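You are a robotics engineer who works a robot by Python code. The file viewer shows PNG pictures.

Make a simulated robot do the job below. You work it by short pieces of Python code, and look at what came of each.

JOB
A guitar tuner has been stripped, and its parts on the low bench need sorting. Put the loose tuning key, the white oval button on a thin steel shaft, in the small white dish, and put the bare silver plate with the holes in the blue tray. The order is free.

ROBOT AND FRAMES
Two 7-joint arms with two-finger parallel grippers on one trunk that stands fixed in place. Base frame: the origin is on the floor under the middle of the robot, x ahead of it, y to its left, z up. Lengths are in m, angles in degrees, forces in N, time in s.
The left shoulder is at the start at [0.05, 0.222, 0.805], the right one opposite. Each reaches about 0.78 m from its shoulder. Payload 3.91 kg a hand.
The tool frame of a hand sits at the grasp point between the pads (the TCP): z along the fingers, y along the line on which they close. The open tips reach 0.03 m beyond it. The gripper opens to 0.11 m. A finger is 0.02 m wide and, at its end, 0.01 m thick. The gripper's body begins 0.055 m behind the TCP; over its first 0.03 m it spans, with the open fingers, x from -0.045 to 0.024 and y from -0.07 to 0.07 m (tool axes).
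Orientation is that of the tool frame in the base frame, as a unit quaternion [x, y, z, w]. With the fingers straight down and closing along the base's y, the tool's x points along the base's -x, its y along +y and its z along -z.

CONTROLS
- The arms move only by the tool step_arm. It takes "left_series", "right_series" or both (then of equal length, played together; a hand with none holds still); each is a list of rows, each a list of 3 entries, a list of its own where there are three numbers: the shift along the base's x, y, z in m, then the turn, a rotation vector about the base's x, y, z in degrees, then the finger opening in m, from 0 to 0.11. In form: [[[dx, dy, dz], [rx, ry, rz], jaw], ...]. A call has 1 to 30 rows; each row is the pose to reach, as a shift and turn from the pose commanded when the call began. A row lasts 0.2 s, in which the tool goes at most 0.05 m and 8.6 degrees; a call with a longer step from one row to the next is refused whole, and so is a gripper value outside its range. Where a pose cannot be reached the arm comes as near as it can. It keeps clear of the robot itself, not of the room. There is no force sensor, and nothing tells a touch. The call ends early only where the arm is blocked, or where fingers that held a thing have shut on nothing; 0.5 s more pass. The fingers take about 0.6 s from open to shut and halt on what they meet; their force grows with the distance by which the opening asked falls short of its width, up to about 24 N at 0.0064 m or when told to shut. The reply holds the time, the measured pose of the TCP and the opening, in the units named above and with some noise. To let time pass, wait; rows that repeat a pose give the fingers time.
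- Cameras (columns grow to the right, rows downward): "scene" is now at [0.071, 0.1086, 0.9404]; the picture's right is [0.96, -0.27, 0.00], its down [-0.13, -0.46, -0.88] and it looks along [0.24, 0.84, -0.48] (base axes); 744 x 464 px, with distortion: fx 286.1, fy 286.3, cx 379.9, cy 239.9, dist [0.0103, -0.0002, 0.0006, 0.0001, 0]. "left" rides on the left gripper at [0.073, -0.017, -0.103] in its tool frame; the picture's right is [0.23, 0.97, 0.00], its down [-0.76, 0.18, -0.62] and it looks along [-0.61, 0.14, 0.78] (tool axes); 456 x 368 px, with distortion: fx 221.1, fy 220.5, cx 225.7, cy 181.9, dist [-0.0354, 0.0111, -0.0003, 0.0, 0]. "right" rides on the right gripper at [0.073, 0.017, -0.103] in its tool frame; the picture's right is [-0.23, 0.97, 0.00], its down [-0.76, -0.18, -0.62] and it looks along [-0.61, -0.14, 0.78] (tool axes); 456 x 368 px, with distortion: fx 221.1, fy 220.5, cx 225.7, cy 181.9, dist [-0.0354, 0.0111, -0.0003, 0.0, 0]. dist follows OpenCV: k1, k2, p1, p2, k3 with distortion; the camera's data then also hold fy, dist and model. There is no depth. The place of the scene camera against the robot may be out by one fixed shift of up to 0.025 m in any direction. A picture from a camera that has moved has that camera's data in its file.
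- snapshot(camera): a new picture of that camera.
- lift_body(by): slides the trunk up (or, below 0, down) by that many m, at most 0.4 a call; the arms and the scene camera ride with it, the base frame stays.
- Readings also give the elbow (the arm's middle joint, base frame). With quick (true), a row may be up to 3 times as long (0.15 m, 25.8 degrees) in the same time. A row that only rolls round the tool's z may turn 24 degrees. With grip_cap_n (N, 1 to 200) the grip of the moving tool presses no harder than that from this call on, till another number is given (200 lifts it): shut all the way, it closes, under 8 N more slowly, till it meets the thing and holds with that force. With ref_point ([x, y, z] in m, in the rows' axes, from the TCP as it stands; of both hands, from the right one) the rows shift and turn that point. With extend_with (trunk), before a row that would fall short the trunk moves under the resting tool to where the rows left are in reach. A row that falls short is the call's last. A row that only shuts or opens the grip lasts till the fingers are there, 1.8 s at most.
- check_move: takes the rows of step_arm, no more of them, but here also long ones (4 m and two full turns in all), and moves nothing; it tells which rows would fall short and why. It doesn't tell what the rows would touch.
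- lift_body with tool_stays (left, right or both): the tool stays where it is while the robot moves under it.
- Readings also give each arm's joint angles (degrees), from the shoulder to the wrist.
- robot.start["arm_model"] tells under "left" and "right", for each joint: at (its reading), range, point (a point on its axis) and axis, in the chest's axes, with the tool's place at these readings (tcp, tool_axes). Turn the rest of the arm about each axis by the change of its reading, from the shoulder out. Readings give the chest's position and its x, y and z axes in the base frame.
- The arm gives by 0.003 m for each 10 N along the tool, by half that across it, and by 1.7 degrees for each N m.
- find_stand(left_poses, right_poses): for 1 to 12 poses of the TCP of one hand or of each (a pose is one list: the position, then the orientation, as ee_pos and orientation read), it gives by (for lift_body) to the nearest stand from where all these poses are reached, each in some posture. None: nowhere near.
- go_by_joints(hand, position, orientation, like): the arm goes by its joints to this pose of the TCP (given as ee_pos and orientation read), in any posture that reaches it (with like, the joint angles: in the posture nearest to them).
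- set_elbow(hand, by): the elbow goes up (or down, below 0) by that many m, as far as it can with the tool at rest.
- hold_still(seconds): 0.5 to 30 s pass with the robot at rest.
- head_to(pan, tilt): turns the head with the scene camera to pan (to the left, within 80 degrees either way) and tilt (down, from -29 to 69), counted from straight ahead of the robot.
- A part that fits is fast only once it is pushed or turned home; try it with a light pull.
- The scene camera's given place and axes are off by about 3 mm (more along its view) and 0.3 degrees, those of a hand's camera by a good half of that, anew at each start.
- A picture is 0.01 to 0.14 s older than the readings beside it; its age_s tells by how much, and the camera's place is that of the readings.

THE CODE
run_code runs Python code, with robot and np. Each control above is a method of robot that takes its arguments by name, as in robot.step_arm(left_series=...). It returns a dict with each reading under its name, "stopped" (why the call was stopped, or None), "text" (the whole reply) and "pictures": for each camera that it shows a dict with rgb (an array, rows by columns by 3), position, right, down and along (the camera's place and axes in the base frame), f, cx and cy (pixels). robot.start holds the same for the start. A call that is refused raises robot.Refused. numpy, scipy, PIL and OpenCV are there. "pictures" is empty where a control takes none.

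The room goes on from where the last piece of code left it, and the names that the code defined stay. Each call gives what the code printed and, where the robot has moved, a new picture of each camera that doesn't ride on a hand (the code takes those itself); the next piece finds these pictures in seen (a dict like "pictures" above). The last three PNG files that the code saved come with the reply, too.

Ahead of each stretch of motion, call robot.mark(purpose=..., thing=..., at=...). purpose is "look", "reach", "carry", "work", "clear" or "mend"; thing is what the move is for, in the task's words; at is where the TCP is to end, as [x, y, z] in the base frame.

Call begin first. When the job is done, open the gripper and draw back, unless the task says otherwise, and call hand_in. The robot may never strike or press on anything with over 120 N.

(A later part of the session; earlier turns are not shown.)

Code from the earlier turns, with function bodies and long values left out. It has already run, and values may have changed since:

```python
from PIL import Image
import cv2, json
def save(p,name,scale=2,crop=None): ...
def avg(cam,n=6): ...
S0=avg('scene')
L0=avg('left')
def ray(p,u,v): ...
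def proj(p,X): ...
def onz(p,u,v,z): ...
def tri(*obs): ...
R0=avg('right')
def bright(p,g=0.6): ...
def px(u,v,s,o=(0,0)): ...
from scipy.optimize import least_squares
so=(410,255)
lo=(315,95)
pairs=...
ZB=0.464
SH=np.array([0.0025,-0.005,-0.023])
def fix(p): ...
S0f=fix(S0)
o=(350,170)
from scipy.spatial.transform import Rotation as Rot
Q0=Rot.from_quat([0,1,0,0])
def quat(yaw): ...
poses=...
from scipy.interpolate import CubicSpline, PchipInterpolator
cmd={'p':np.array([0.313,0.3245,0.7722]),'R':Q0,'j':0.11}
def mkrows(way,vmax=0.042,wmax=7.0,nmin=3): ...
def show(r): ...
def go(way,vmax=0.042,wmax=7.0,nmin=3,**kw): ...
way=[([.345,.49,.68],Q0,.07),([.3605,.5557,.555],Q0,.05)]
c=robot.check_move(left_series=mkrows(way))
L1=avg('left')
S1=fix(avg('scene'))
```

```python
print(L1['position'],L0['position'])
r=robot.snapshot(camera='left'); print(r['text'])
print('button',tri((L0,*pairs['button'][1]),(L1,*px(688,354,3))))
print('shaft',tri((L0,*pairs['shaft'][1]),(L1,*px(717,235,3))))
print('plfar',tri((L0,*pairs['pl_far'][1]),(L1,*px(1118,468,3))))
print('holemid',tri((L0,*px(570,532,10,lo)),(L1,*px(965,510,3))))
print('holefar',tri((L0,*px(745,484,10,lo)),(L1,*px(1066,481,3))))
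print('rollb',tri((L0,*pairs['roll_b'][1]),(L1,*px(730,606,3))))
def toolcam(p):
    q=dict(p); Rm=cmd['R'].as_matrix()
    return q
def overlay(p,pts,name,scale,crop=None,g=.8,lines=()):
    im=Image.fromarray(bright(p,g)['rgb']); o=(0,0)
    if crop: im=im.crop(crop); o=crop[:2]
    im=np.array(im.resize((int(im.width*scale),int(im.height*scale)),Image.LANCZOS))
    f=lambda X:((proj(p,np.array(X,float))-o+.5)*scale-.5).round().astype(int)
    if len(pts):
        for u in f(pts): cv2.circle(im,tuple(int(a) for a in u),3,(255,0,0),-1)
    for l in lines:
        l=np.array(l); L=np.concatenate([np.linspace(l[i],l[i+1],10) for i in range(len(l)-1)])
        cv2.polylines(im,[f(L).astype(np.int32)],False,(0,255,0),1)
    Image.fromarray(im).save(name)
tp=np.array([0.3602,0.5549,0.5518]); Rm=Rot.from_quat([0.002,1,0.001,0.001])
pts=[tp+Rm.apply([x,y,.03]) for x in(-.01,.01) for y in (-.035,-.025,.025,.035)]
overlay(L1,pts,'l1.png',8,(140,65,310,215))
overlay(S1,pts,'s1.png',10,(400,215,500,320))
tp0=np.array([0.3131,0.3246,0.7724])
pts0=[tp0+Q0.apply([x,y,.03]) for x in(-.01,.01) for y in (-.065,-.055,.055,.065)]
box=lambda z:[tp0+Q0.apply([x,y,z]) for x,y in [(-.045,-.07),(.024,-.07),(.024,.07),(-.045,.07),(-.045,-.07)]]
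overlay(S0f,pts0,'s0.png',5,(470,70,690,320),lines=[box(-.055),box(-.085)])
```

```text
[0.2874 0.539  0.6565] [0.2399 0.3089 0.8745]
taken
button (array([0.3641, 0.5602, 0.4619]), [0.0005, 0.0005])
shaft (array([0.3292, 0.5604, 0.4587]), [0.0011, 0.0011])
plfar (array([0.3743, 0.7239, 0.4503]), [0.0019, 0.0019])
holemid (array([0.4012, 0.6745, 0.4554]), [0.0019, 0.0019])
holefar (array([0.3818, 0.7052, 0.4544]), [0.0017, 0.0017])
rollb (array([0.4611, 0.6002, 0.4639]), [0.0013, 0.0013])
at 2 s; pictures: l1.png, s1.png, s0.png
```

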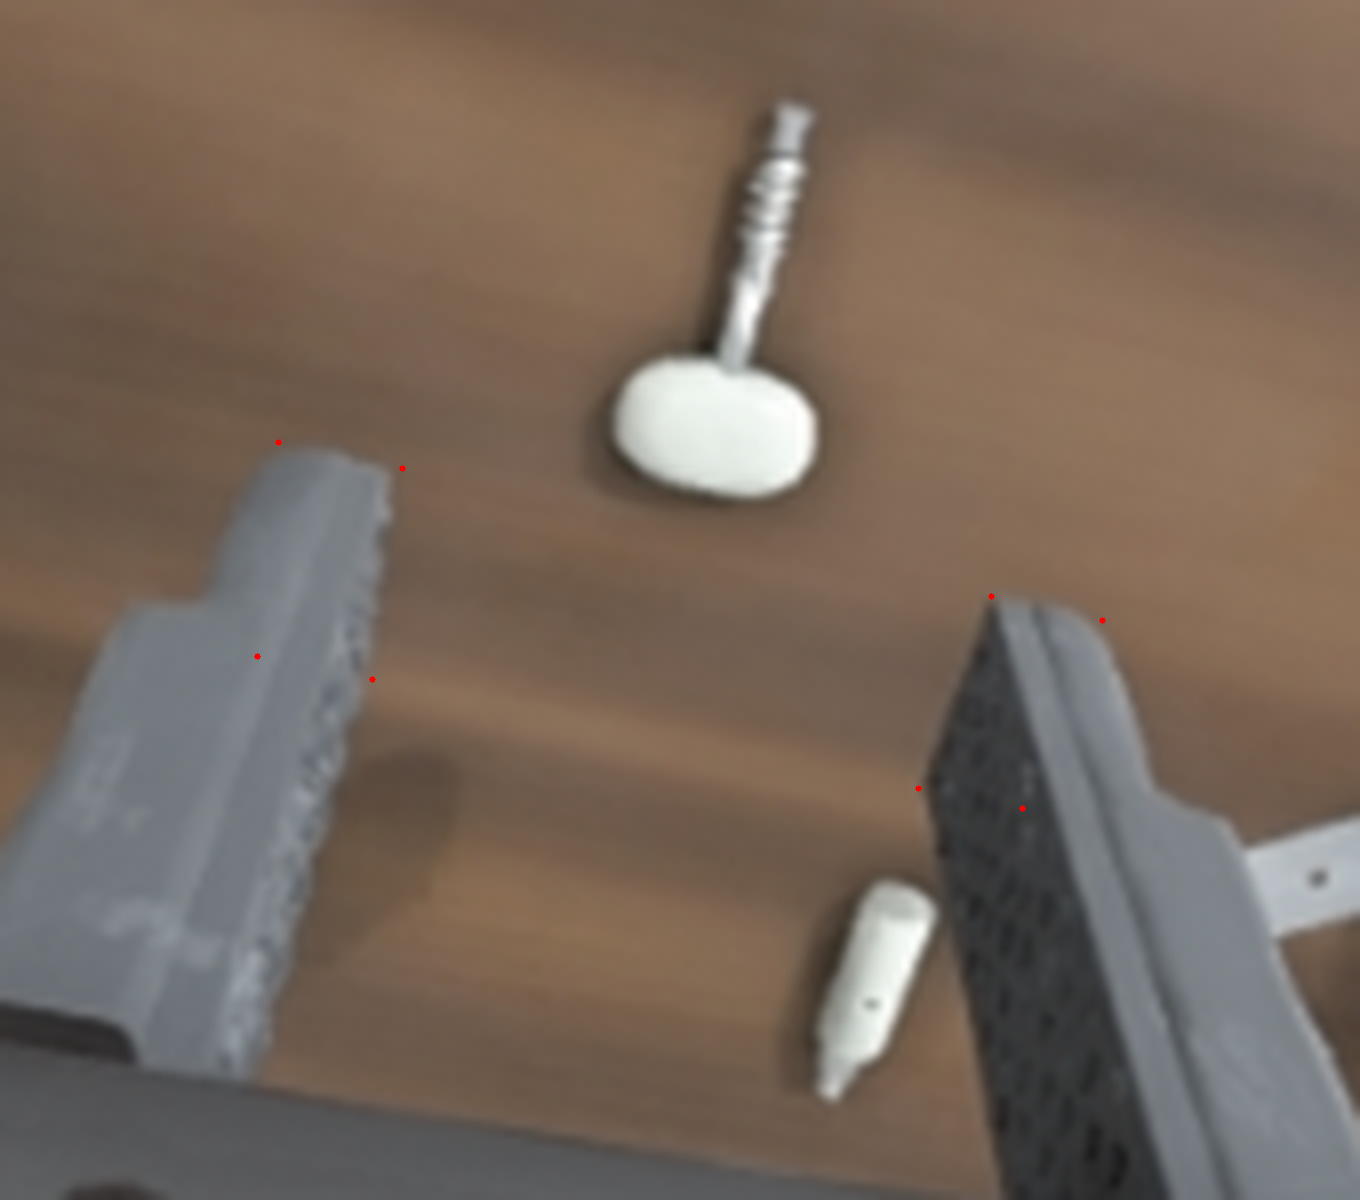

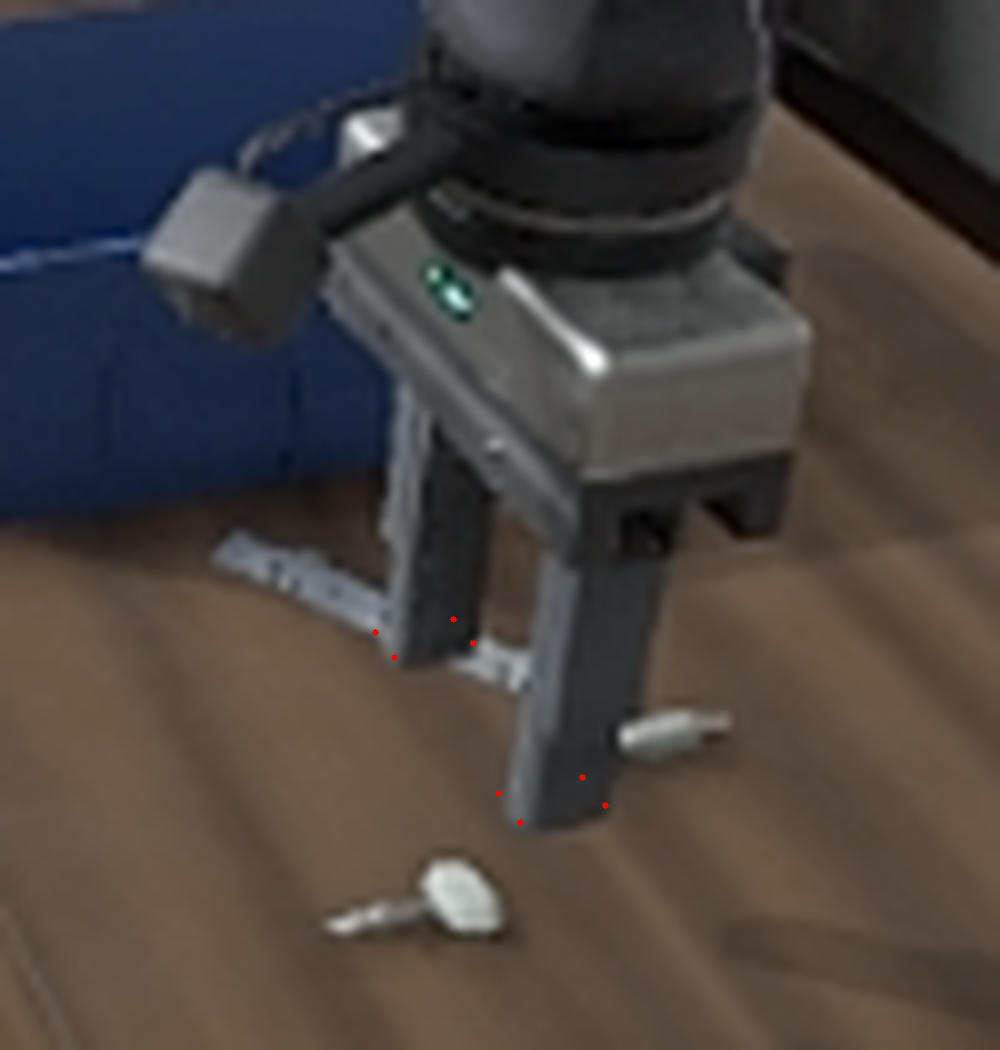

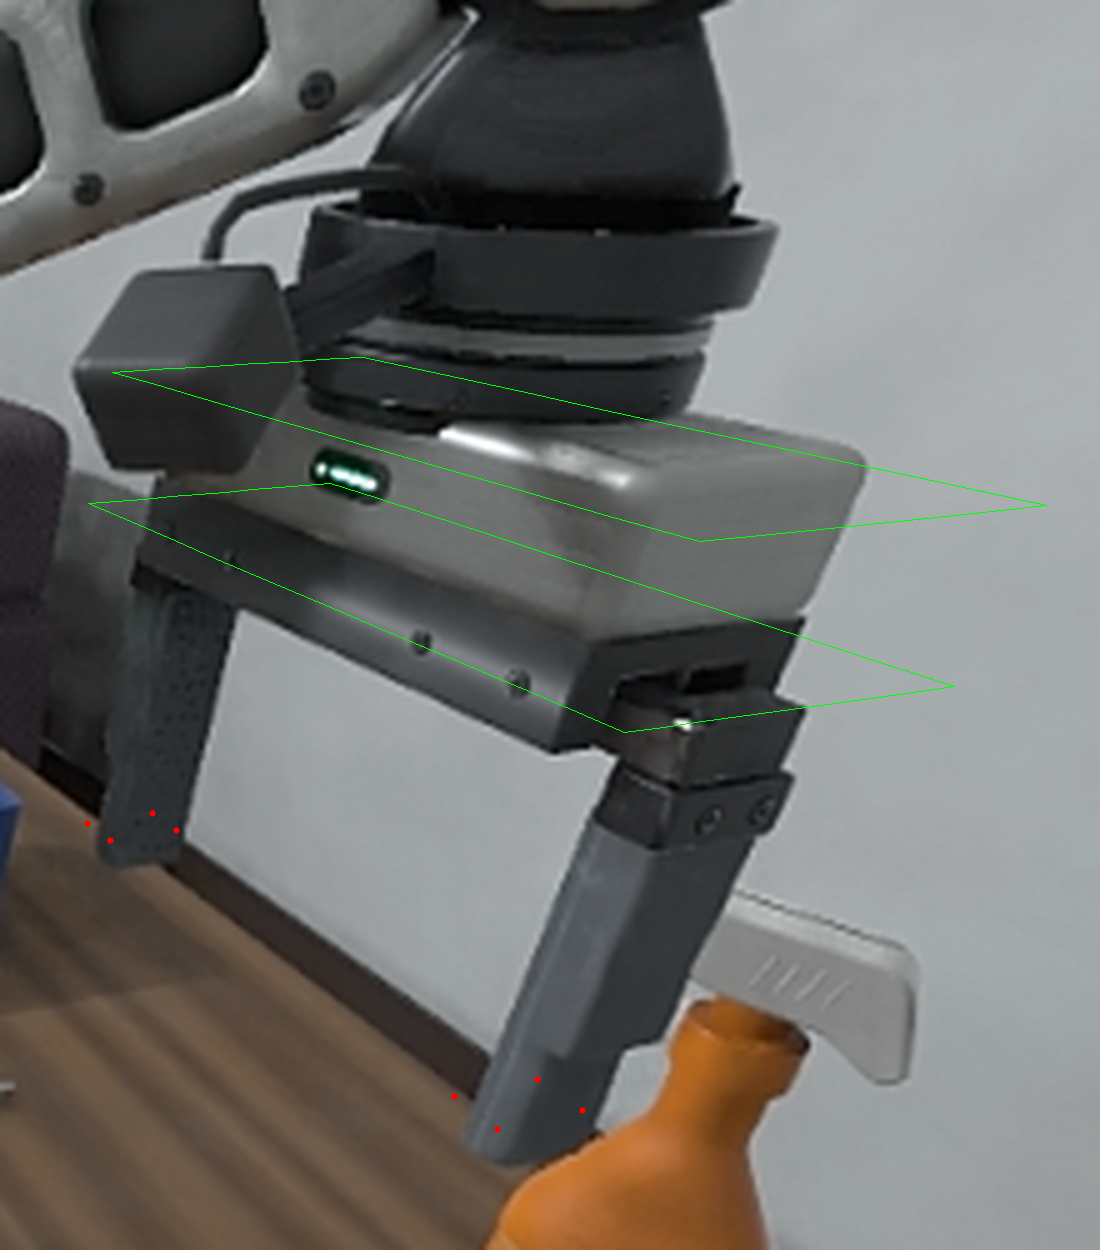

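```python
for i in range(4):
    r=robot.snapshot(camera='left'); p=r['pictures']['left']; print(r.keys(),p['position'],p['right'],p['down'],p['along'],p['age_s'])
print(L1['position'],L1['right'],L1['down'],L1['along'])
print(L0['position'],L0['right'],L0['down'],L0['along'])
L1b=avg('left',8)
print(np.abs(L1b['rgb'].astype(float)-L1['rgb']).mean())
save(bright(L1b,.8),'l1.png',12,(285,135,385,195))
save(bright(L0,.8),'l0.png',16,(320,125,405,175))
```

```text
dict_keys(['stopped', 'text', 'taken', 'pictures']) [0.2874 0.539  0.6565] [-0.225   0.9743  0.0019] [0.7611 0.1745 0.6248] [ 0.6084  0.1421 -0.7808] 0.087
dict_keys(['stopped', 'text', 'taken', 'pictures']) [0.2874 0.539  0.6565] [-0.225   0.9743  0.0019] [0.7611 0.1745 0.6248] [ 0.6084  0.1421 -0.7808] 0.087
dict_keys(['stopped', 'text', 'taken', 'pictures']) [0.2874 0.539  0.6565] [-0.225   0.9743  0.0019] [0.7611 0.1745 0.6248] [ 0.6084  0.1421 -0.7808] 0.087
dict_keys(['stopped', 'text', 'taken', 'pictures']) [0.2874 0.539  0.6565] [-0.225   0.9743  0.0019] [0.7611 0.1745 0.6248] [ 0.6084  0.1421 -0.7808] 0.087
[0.2874 0.539  0.6565] [-0.225   0.9743  0.0019] [0.7611 0.1745 0.6248] [ 0.6084  0.1421 -0.7808]
[0.2399 0.3089 0.8745] [-0.2264  0.9741 -0.0013] [0.7617 0.1779 0.623 ] [ 0.607   0.14   -0.7823]
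1.3746762172641749
at 2 s; pictures: l1.png, l0.png
```

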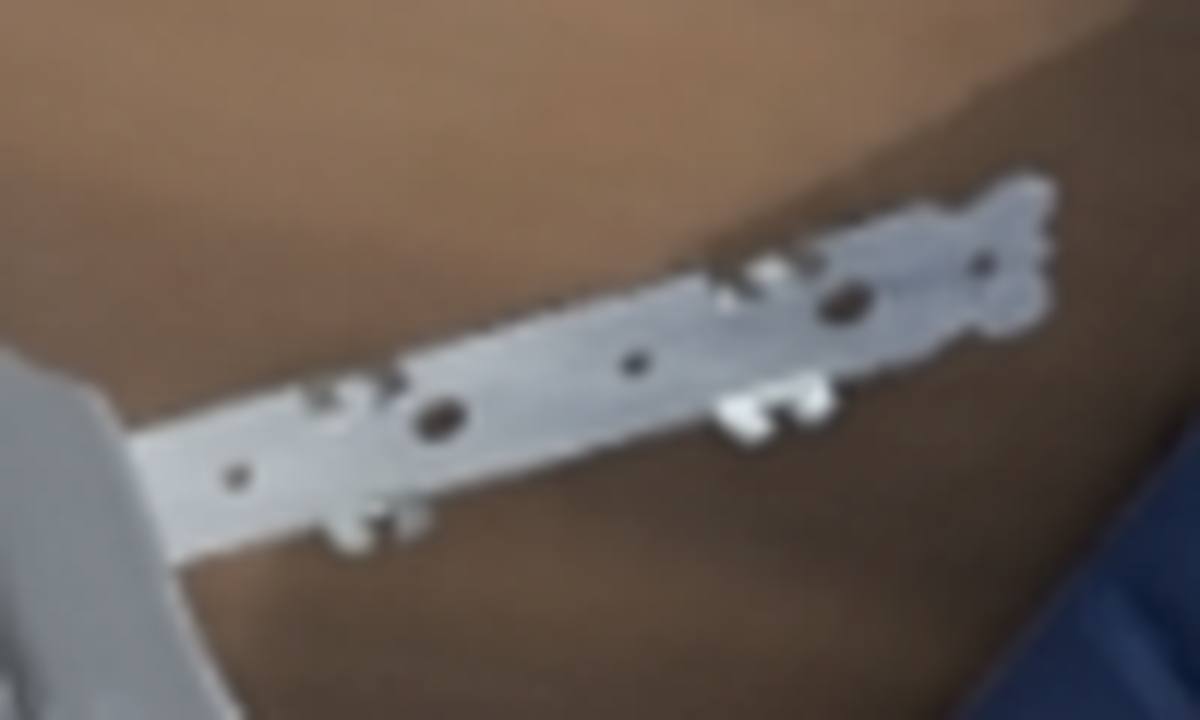

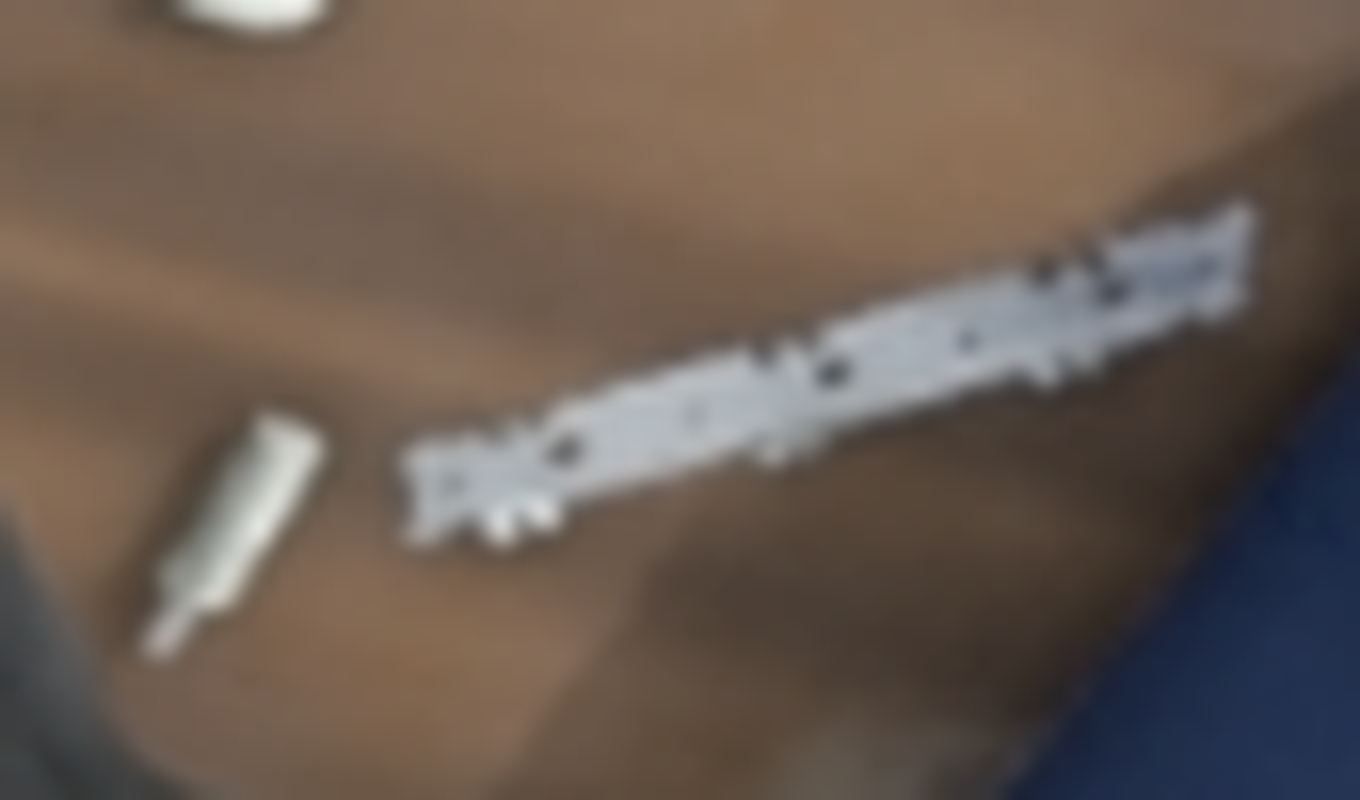

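```python
L1=L1b
o1=(285,135); o0=(320,125); ok=(140,65); os1=(400,215); os0=(470,70)
obs=[ # cam, point, pixel, sigma
('L0','button',px(209,278,10,lo),.3),('L1','button',px(716,427,8,ok),.3),('S','button',px(432,597,12,so),.3),
('L0','shaft',px(299,103,10,lo),.4),('L1','shaft',px(795,108,8,ok),.4),('S','shaft',px(272,632,12,so),.5),
('L0','h3',px(1114,293,16,o0),.3),('L1','h3',px(845,304,12,o1),.2),
('L0','h2',px(832,373,16,o0),.3),('L1','h2',px(441,420,12,o1),.2),
('L0','s3',px(968,341,16,o0),.4),('L1','s3',px(635,363,12,o1),.3),
('L0','s2',px(696,411,16,o0),.4),('L1','s2',px(236,476,12,o1),.3),
('L0','s4',px(1206,266,16,o0),.4),('L1','s4',px(983,264,12,o1),.3),
('L0','pf',px(1247,255,16,o0),.5),('L1','pf',px(1052,246,12,o1),.5),('S','pf',px(150,173,12,so),.6),
('L0','pn',px(408,497,16,o0),.5),('S','pn',px(568,360,12,so),.6),
('L0','rb',px(156,650,16,o0),.4),('L1','rb',px(828,1094,8,ok),.5),('S','rb',px(755,385,12,so),.5),
('L0','ra',px(292,430,16,o0),.5),('L1','ra',px(901,901,8,ok),.4),('S','ra',px(598,416,12,so),.6),
('L0','corner',px(574,45,3),.6),('S','corner',px(958,926,2),1.0),
('L0','tb',px(1095,595,3),.6),('S','tb',px(962,562,10,(372,200)),.6),
('L0','tt',px(1143,671,3),.6),('S','tt',px(1020,306,10,(372,200)),.6),
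]
# finger corners (tool frame) seen in pictures
fobs=[('L1','L1',[.01,-.025,.03],px(392,468,8,ok),.8),('L1','L1',[.01,.025,.03],px(994,598,8,ok),.8),('L1','L1',[-.01,.025,.03],px(925,785,8,ok),.8),
('L0','L0',[.01,-.055,.03],px(425,341,3),.8),('L0','L0',[.01,.055,.03],px(914,447,3),.8),('L0','L0',[-.01,.055,.03],px(880,511,3),.8),('L0','L0',[-.01,-.055,.03],px(426,416,3),.8),
('S','L0',[0,.055,.03],px(145,866,5,os0),1),('S','L0',[0,-.063,.03],px(535,1160,5,os0),2),
('S','L1',[0,.025,.03],px(437,660,10,os1),.7),('S','L1',[0,-.034,.03],px(567,827,10,os1),.7)]
edges=[('L0','ye',px(574,45,3)),('L0','ye',px(513,595,3)),('R0','ye',px(1103,3,3)),('R0','ye',px(1058,380,3)),('S','ye',px(1385,772,2)),('S','ye',px(958,926,2)),
('L0','xf',px(1170,728,3)),('L0','xf',px(1365,757,3)),('R0','xf',px(1090,397,3)),('R0','xf',px(1365,347,3)),('S','xf',px(857,377,2)),('S','xf',px(1385,772,2))]
hts=dict(button=(.0035,.001),shaft=(.0025,.0007),h3=(.001,.0003),h2=(.001,.0003),s3=(.001,.0003),s2=(.001,.0003),s4=(.001,.0003),pf=(.001,.0003),pn=(.001,.0003),rb=(.005,.0007),ra=(.005,.0007),corner=(0,.001),tb=(0,.001),tt=(.09,.02),h1=(.001,.0003),s1=(.001,.0003))
cams={'L0':L0,'L1':L1,'S':S0,'R0':R0}
Mc=lambda p:np.array([p['right'],p['down'],p['along']]).T
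# nominal mount from the start
Rtc=Q0.as_matrix().T@Mc(L0); ptc=Q0.inv().apply(L0['position']-np.array([0.3131,0.3245,0.7722])); print(ptc,Rtc.T)
def tool_of(p):
    Rt=Mc(p)@Rtc.T; return p['position']-Rt@ptc,Rt
def BA(sp=.0005,sr=.15,verbose=True,usef=False):
    names=sorted({o[1] for o in obs}); cn=list(cams)
    X0=[]
    for n in names:
        o=[q for q in obs if q[1]==n][0]; X0+=list(onz(cams[o[0]],*o[2],.46+hts[n][0]))
    x0=np.r_[np.zeros(7+6*len(cn)),.46,.26,0,.68,0,X0]
    def unpack(x):
        C={};T={}
        for i,c in enumerate(cn):
            d=x[7+6*i:13+6*i]; p=dict(cams[c]); dR=Rot.from_rotvec(d[3:],degrees=True).as_matrix()
            if c[0]=='L':
                t,Rt=tool_of(p); t=t+d[:3]; Rt=dR@Rt; T[c]=(t,Rt)
                M=Rt@Rot.from_rotvec(x[3:6],degrees=True).as_matrix()@Rtc; p['position']=t+Rt@(ptc+x[:3]); p['f']=p['f']*(1+x[6]); p['fy']=p['fy']*(1+x[6])
            else: M=dR@Mc(p); p['position']=p['position']+d[:3]
            p['right'],p['down'],p['along']=M.T; C[c]=p
        k=7+6*len(cn); return C,T,x[k],x[k+1:k+5],dict(zip(names,x[k+5:].reshape(-1,3)))
    def res(x):
        C,T,z,e,P=unpack(x); r=[x[:3]/.0015,x[3:6]/.17,[x[6]/(.005 if usef else 1e-5)]]
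        for i,c in enumerate(cn):
            d=x[7+6*i:13+6*i]; a,b={'L':(sp,sr),'S':(.015,.3),'R':(.002,.25)}[c[0]]; r+=[d[:3]/a,d[3:]/b]
        for c,n,u,s in obs: r.append((proj(C[c],P[n])[0]-u)/s)
        for c,t,v,u,s in fobs: r.append((proj(C[c],T[t][0]+T[t][1]@v)[0]-u)/s)
        for c,n,u in edges:
            X=onz(C[c],*u,z); D=np.linalg.norm(X-C[c]['position'])
            r.append([((X[1]-e[0]-e[1]*(X[0]-.45)) if n=='ye' else (X[0]-e[2]-e[3]*(X[1]-.6)))/(D*.004)])
        for n in names: r.append([(P[n][2]-z-hts[n][0])/hts[n][1]])
        return np.concatenate(r)
    f=least_squares(res,x0,x_scale='jac'); C,T,z,e,P=unpack(f.x)
    cov=np.linalg.inv(f.jac.T@f.jac); k=7+6*len(cn)
    print('z',z,'+-',cov[k,k]**.5,'cost',2*f.cost,len(f.fun)-len(f.x),'mount',f.x[:7])
    if verbose:
        for i,c in enumerate(cn): print(c,f.x[7+6*i:13+6*i],T.get(c,[None])[0])
        for n in names: print(n,P[n])
    return C,T,z,P
C,T,z,P=BA(); BA(usef=True,verbose=False); BA(.001,.3,False);
```

```text
[ 0.0732 -0.0156 -0.1023] [[ 0.2264  0.9741  0.0013]
 [-0.7617  0.1779 -0.623 ]
 [-0.607   0.14    0.7823]]
z 0.46569062238022746 +- 0.0013431590583139774 cost 35.07143549610708 67 mount [-0.001  -0.0002 -0.0015 -0.1887 -0.0833 -0.0499 -0.    ]
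L0 [ 0.0001  0.0001  0.0001  0.2326 -0.0174  0.0346] [0.3132 0.3246 0.7723]
L1 [-0.0001 -0.0002 -0.0001 -0.0292  0.0197 -0.0633] [0.3607 0.5547 0.5542]
S [ 0.0009 -0.0017 -0.0137 -0.3941 -0.0374 -0.0705] None
R0 [ 0.0003  0.0009  0.0006  0.1308 -0.0572  0.0413] None
button [0.3637 0.5601 0.4696]
corner [0.2597 0.2617 0.4656]
h2 [0.3986 0.67   0.4667]
h3 [0.3793 0.6987 0.4667]
pf [0.37   0.7128 0.4667]
pn [0.4293 0.6236 0.4667]
ra [0.422  0.5995 0.4707]
rb [0.4586 0.5997 0.4708]
s2 [0.4084 0.6548 0.4667]
s3 [0.3892 0.684  0.4667]
s4 [0.3729 0.7081 0.4667]
shaft [0.3296 0.56   0.4682]
tb [0.5329 0.7451 0.4656]
tt [0.5252 0.7277 0.5607]
z 0.46577473015541143 +- 0.0013513843413007192 cost 34.78330612307746 67 mount [-0.0012 -0.0001 -0.0013 -0.1778 -0.0908 -0.0397 -0.0021]
z 0.46590144581004617 +- 0.0016412276982283934 cost 31.68743331021877 67 mount [-0.001   0.0001 -0.0016 -0.0767 -0.0693 -0.0405 -0.    ]
at 2 s; pictures: none, as the robot has not moved
```

```python
def mkrows(way,vmax=0.042,wmax=7.0,nmin=3,lin=0.1):
    P=np.array([cmd['p']]+[w[0] for w in way],float); Rs=[cmd['R']]+[w[1] for w in way]; J=np.array([cmd['j']]+[w[2] for w in way])
    V=np.array([(r*cmd['R'].inv()).as_rotvec(degrees=True) for r in Rs])
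    d=[max(np.linalg.norm(P[i+1]-P[i])/vmax,np.degrees((Rs[i+1]*Rs[i].inv()).magnitude())/wmax,1e-3) for i in range(len(way))]
    s=np.r_[0,np.cumsum(d)]
    f=PchipInterpolator(s,np.c_[P-P[0],V,J])
    for n in range(max(nmin,int(s[-1])),31):
        t=np.arange(0,n+1)/n; e=lin*t+(1-lin)*(3*t*t-2*t**3)
        Y=f(e*s[-1]); rr=Rot.from_rotvec(Y[:,3:6],degrees=True)
        if np.linalg.norm(np.diff(Y[:,:3],axis=0),axis=1).max()<=vmax*1.15 and np.degrees((rr[1:]*rr[:-1].inv()).magnitude()).max()<=wmax*1.2: break
    return [[y[:3].tolist(),y[3:6].tolist(),float(np.clip(y[6],0,.11))] for y in Y[1:]]
robot.mark(purpose='reach',thing='loose tuning key',at=[0.3625,0.5605,0.498])
r=go([([.3625,.5605,.498],Q0,.04)],nmin=5)
L2=avg('left'); S2=avg('scene')
print(tool_of(L2))
save(bright(L2,.9),'l2.png',8,(140,45,310,195))
save(bright(L2,.8),'l2f.png',3)
save(bright(S2,.8),'s2.png',12,(410,255,490,325))
```

```text
None {'t': 3.8, 'left_ee_pos': [0.3627, 0.5604, 0.4972], 'left_orientation': [0.002, 1.0, 0.001, 0.0], 'left_finger_gap': 0.0412, 'left_joint angles': [70.2, 84.5, -91.0, 79.8, 91.8, -69.3, -5.2], 'left_elbow': [0.0967, 0.5187, 0.788], 'chest position': [0.0002, 0.0003, 0.8057]}
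(array([0.3624, 0.5606, 0.4983]), array([[-1.    ,  0.0037,  0.0011],
       [ 0.0038,  1.    ,  0.0013],
       [-0.0011,  0.0013, -1.    ]]))
at 4 s; pictures: scene, l2.png, l2f.png, s2.png
```

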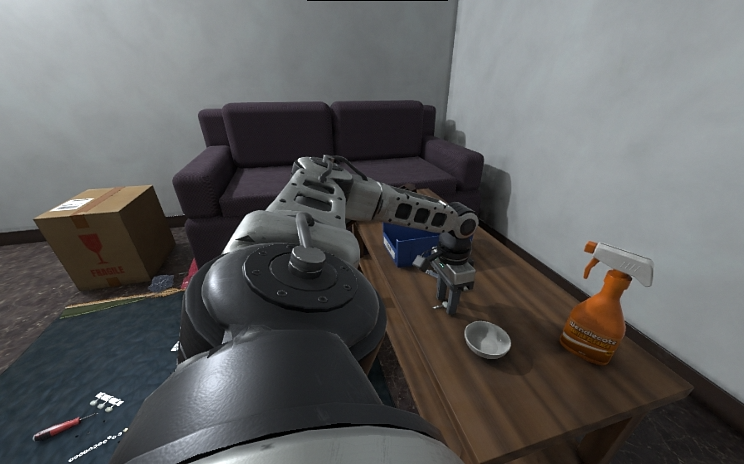

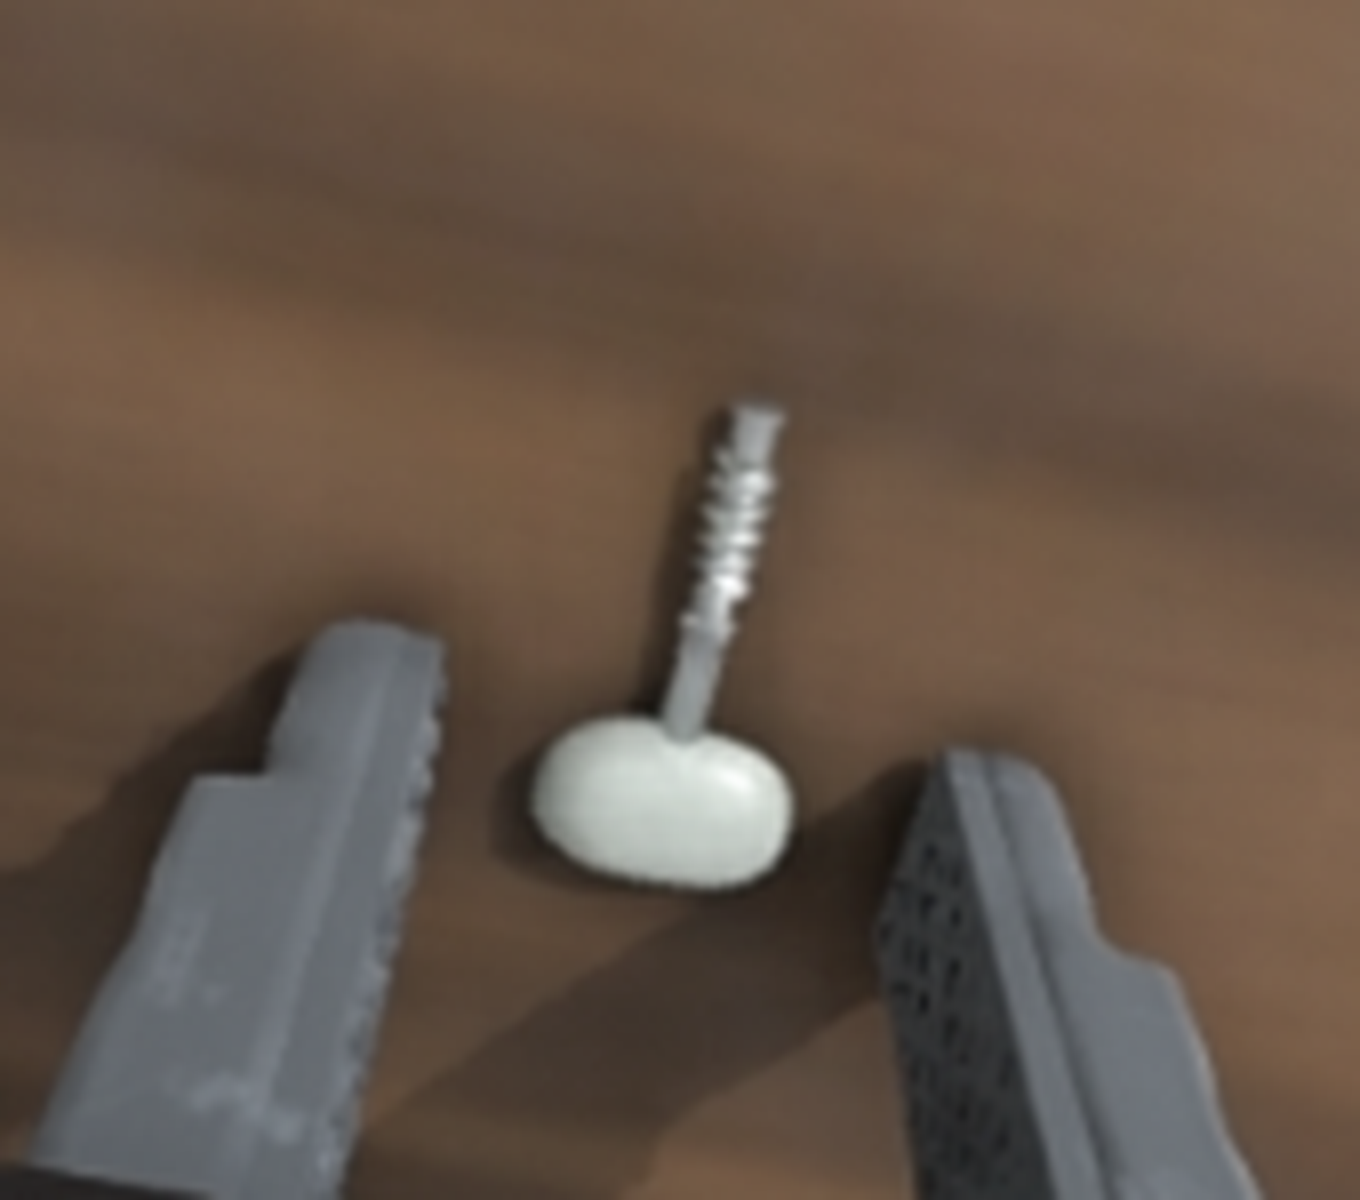

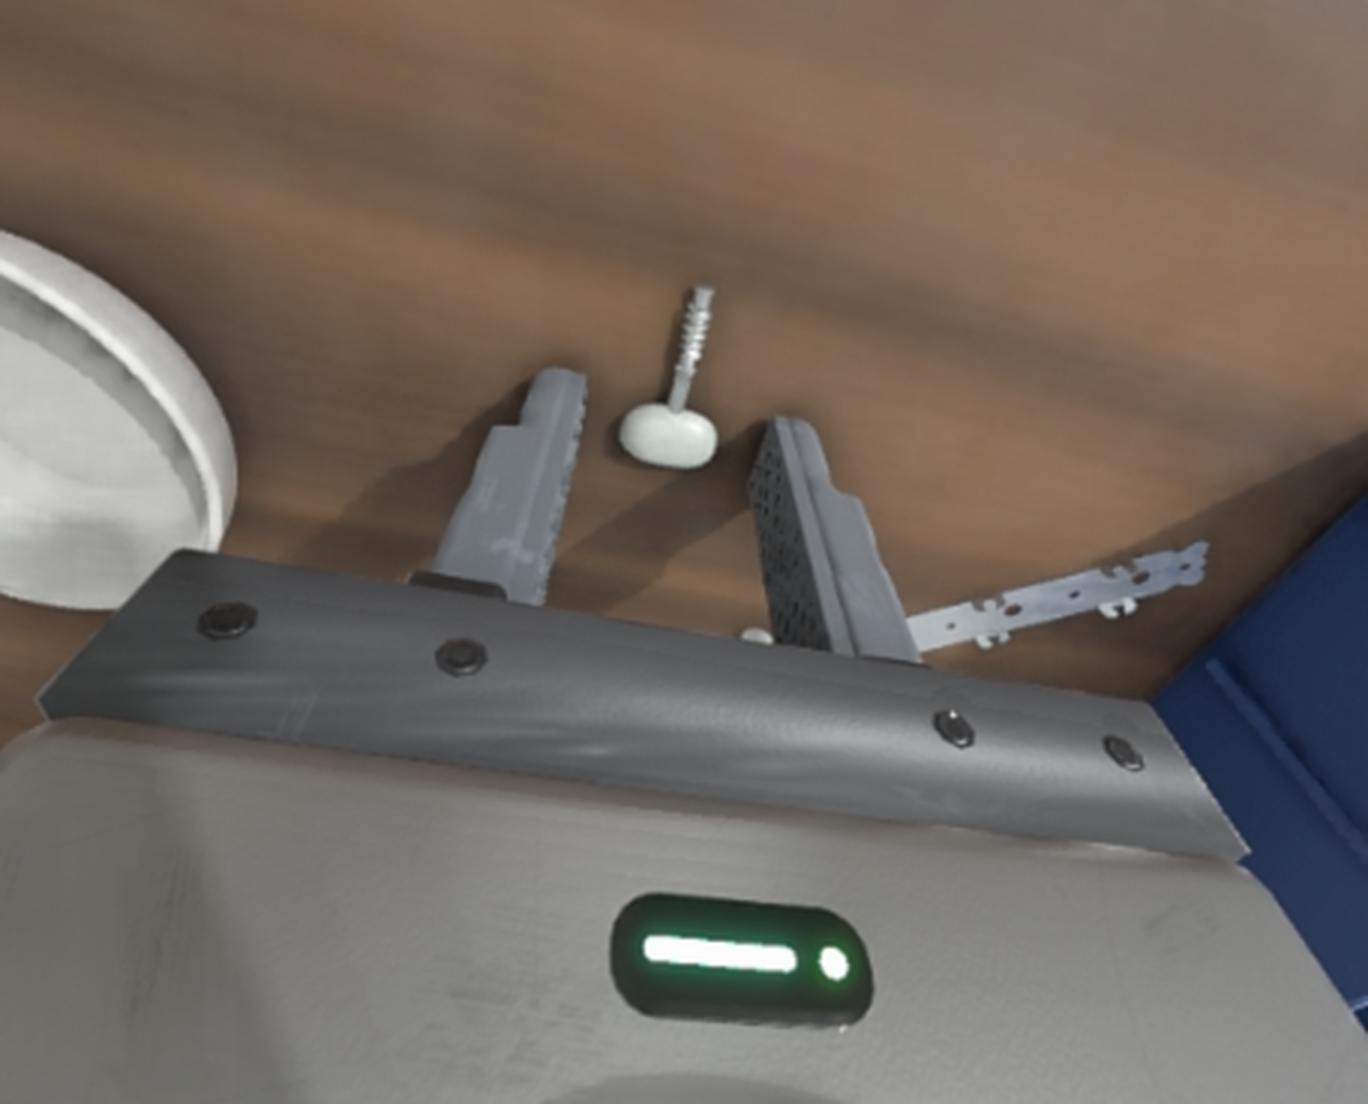

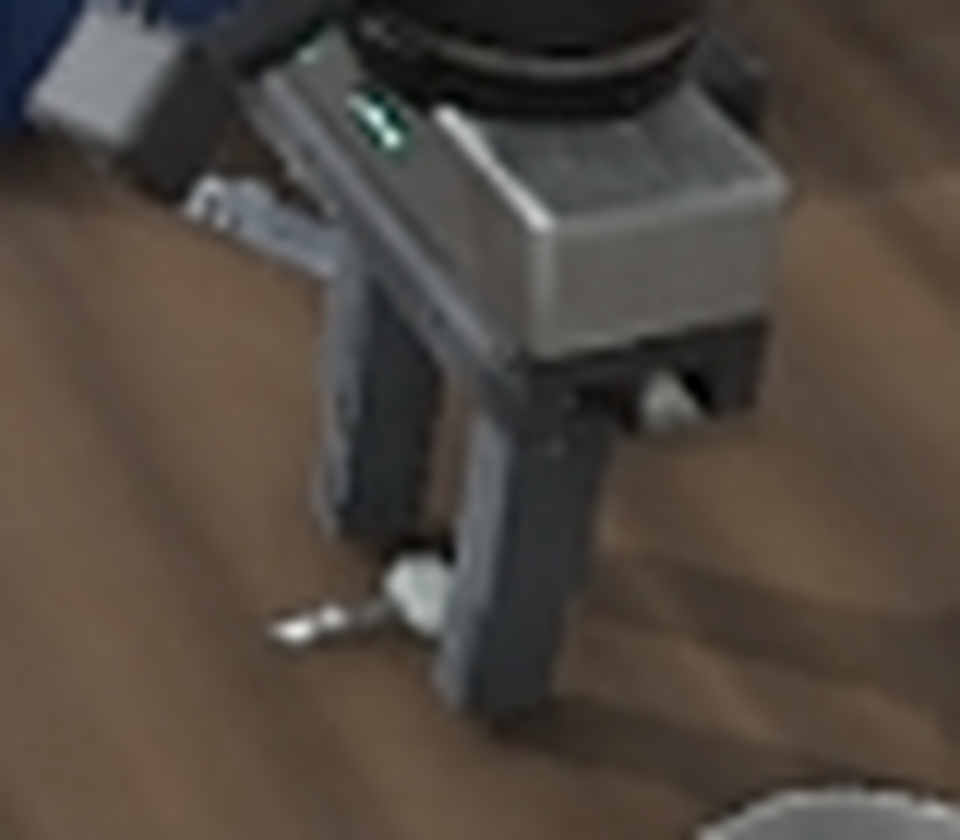

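```python
o2=(140,45)
cams['L2']=L2
obs+=[('L2','button',px(664,803,8,o2),.4),('L2','shaft',px(760,410,8,o2),.5),
('L2','s2',px(951,626,3),.4),('L2','h2',px(1013,610,3),.4),('L2','s3',px(1074,594,3),.4),('L2','h3',px(1141,577,3),.4),('L2','s4',px(1184,565,3),.4)]
fobs+=[('L2','L2',[.01,-.0205,.03],px(443,640,8,o2),.8),('L2','L2',[.01,.0205,.03],px(945,748,8,o2),.8),('L2','L2',[-.01,.0205,.03],px(877,935,8,o2),.8),('S','L2',[0,.0205,.03],px(385,537,12,so),.7),('S','L2',[0,-.0295,.03],px(503,712,12,so),.7)]
C,T,z,P=BA()
# dish rim from L0, L1, S
rim={'L0':[px(u,v,3) for u,v in [(748,365),(890,352),(830,292),(808,428)]],
     'L1':[px(u,v,3) for u,v in [(2,262),(110,168),(250,489),(80,414),(340,440)]],
     'S':[px(u,v,4,(350,170)) for u,v in [(457,652),(645,692),(520,603),(580,745)]]}
f=least_squares(lambda x:[np.linalg.norm(onz(C[c],*u,x[2])[:2]-x[:2])-x[3] for c in rim for u in rim[c]],[.38,.43,.495,.042]); print(f.x,f.fun)
dish=f.x
for zz in [.468,.471,.474]:
    print([onz(C['L1'],*px(u,v,3),zz)[:2]-dish[:2] for u,v in [(143,290),(180,350),(260,388),(175,262)]])
save(bright(L1,1.6),'l1.png',8,(0,45,135,175))
```

```text
z 0.4649695925014248 +- 0.001083500427744643 cost 48.50969103127799 91 mount [-0.001  -0.0002 -0.0015 -0.1822 -0.0715 -0.0425 -0.    ]
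L0 [ 0.      0.0001  0.      0.1846 -0.005   0.0483] [0.3131 0.3246 0.7722]
L1 [-0.0002 -0.0002 -0.0005 -0.1154  0.0419 -0.0472] [0.3606 0.5547 0.5539]
S [ 0.0007 -0.0018 -0.0133 -0.4236  0.002  -0.071 ] None
R0 [ 0.0002  0.0007  0.0005  0.1047 -0.0529  0.0396] None
L2 [ 0.0001  0.0001  0.0004  0.1387 -0.0201 -0.0193] [0.3625 0.5606 0.4987]
button [0.3635 0.56   0.4689]
corner [0.2595 0.2614 0.4649]
h2 [0.3985 0.6699 0.4659]
h3 [0.3791 0.6986 0.466 ]
pf [0.3698 0.7128 0.466 ]
pn [0.4292 0.6236 0.466 ]
ra [0.4219 0.5994 0.4701]
rb [0.4586 0.5997 0.4701]
s2 [0.4083 0.6549 0.466 ]
s3 [0.389  0.6838 0.4659]
s4 [0.3727 0.7079 0.4659]
shaft [0.3296 0.56   0.4676]
tb [0.5328 0.7451 0.4649]
tt [0.5245 0.7268 0.5608]
[0.3811 0.4305 0.4936 0.0429] [-0.0003  0.0003  0.0007  0.0005 -0.0011 -0.0006 -0.     -0.     -0.0018
  0.0001  0.0004  0.0009  0.0008]
[array([-0.0023, -0.0258]), array([ 0.0145, -0.0194]), array([0.0223, 0.0024]), array([-0.0124, -0.015 ])]
[array([-0.0037, -0.0236]), array([ 0.0128, -0.0174]), array([0.0205, 0.0041]), array([-0.0137, -0.013 ])]
[array([-0.0051, -0.0215]), array([ 0.0111, -0.0154]), array([0.0186, 0.0058]), array([-0.015 , -0.0111])]
at 4 s; pictures: l1.png
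```

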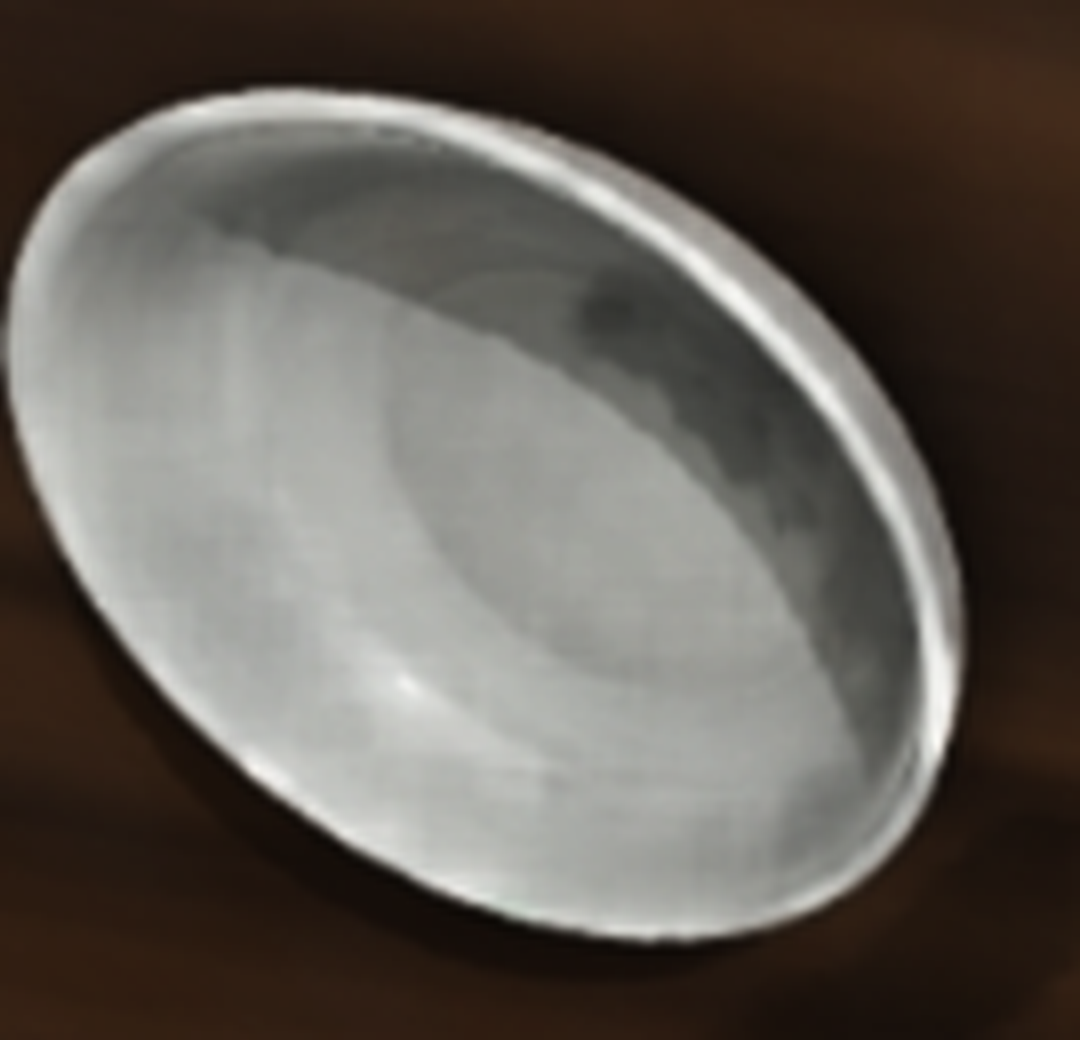

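```python
robot.mark(purpose='reach',thing='loose tuning key',at=[0.3628,0.560,0.4958])
d=[.0003,-.0005,-.0022]
r=robot.step_arm(left_series=[[d,[0,0,0],.034],[d,[0,0,0],0.0]],grip_cap_n=10)
cmd['p']=cmd['p']+d; cmd['j']=0.0; show(r)
L3=avg('left',3); print(tool_of(L3)[0])
save(bright(L3,.9),'l3.png',6,(140,45,310,195))
```

```text
None {'t': 5.2, 'left_ee_pos': [0.3628, 0.5592, 0.4948], 'left_orientation': [0.002, 1.0, 0.001, 0.0], 'left_finger_gap': 0.0207, 'left_joint angles': [70.0, 84.2, -91.0, 79.6, 91.8, -69.0, -5.2], 'left_elbow': [0.097, 0.5169, 0.7885], 'chest position': [0.0002, 0.0003, 0.8057]}
[0.3637 0.5604 0.4955]
at 5 s; pictures: scene, l3.png
```

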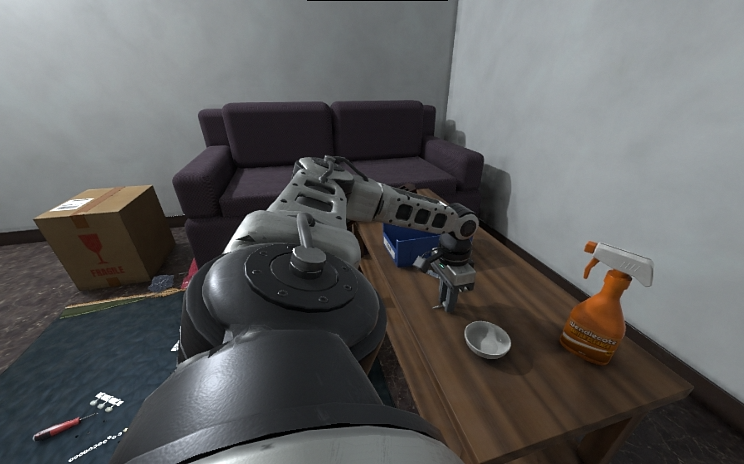

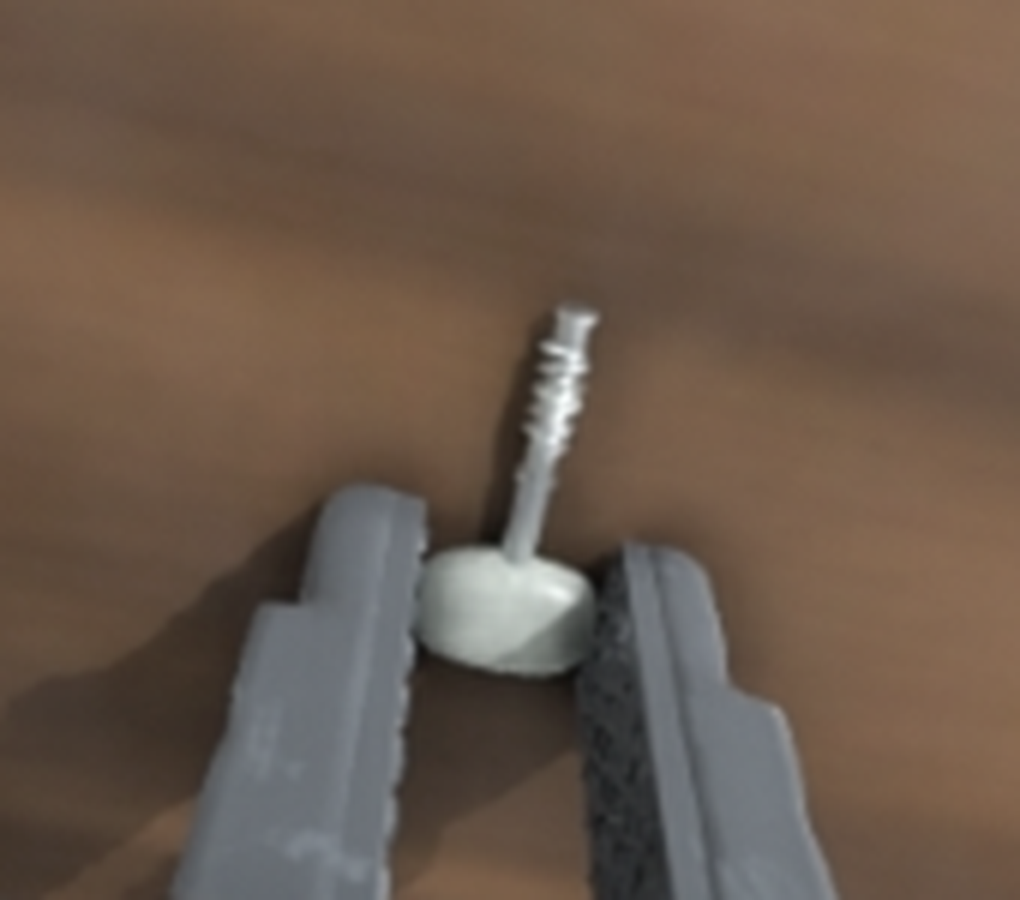

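```python
robot.mark(purpose='carry',thing='loose tuning key',at=[0.387,0.4305,0.509])
r=go([([.364,.553,.535],Q0,0),([.375,.495,.558],Q0,0),([.386,.437,.548],Q0,0),([.387,.4305,.527],Q0,0),([.387,.4305,.5095],Q0,0)],vmax=.03)
L4=avg('left',3); print(tool_of(L4)[0]); S4=avg('scene',3)
save(bright(L4,1.3),'l4.png',5,(115,30,335,215))
save(bright(S4,.9),'s4.png',10,(450,290,530,370))
```

```text
None {'t': 7.6, 'left_ee_pos': [0.3878, 0.4297, 0.5097], 'left_orientation': [0.002, 1.0, 0.001, 0.0], 'left_finger_gap': 0.0207, 'left_joint angles': [69.1, 79.0, -85.9, 99.4, 83.2, -74.5, 21.0], 'left_elbow': [0.1235, 0.512, 0.7801], 'chest position': [0.0002, 0.0003, 0.8057]}
[0.3882 0.4294 0.5103]
at 8 s; pictures: scene, l4.png, s4.png
```

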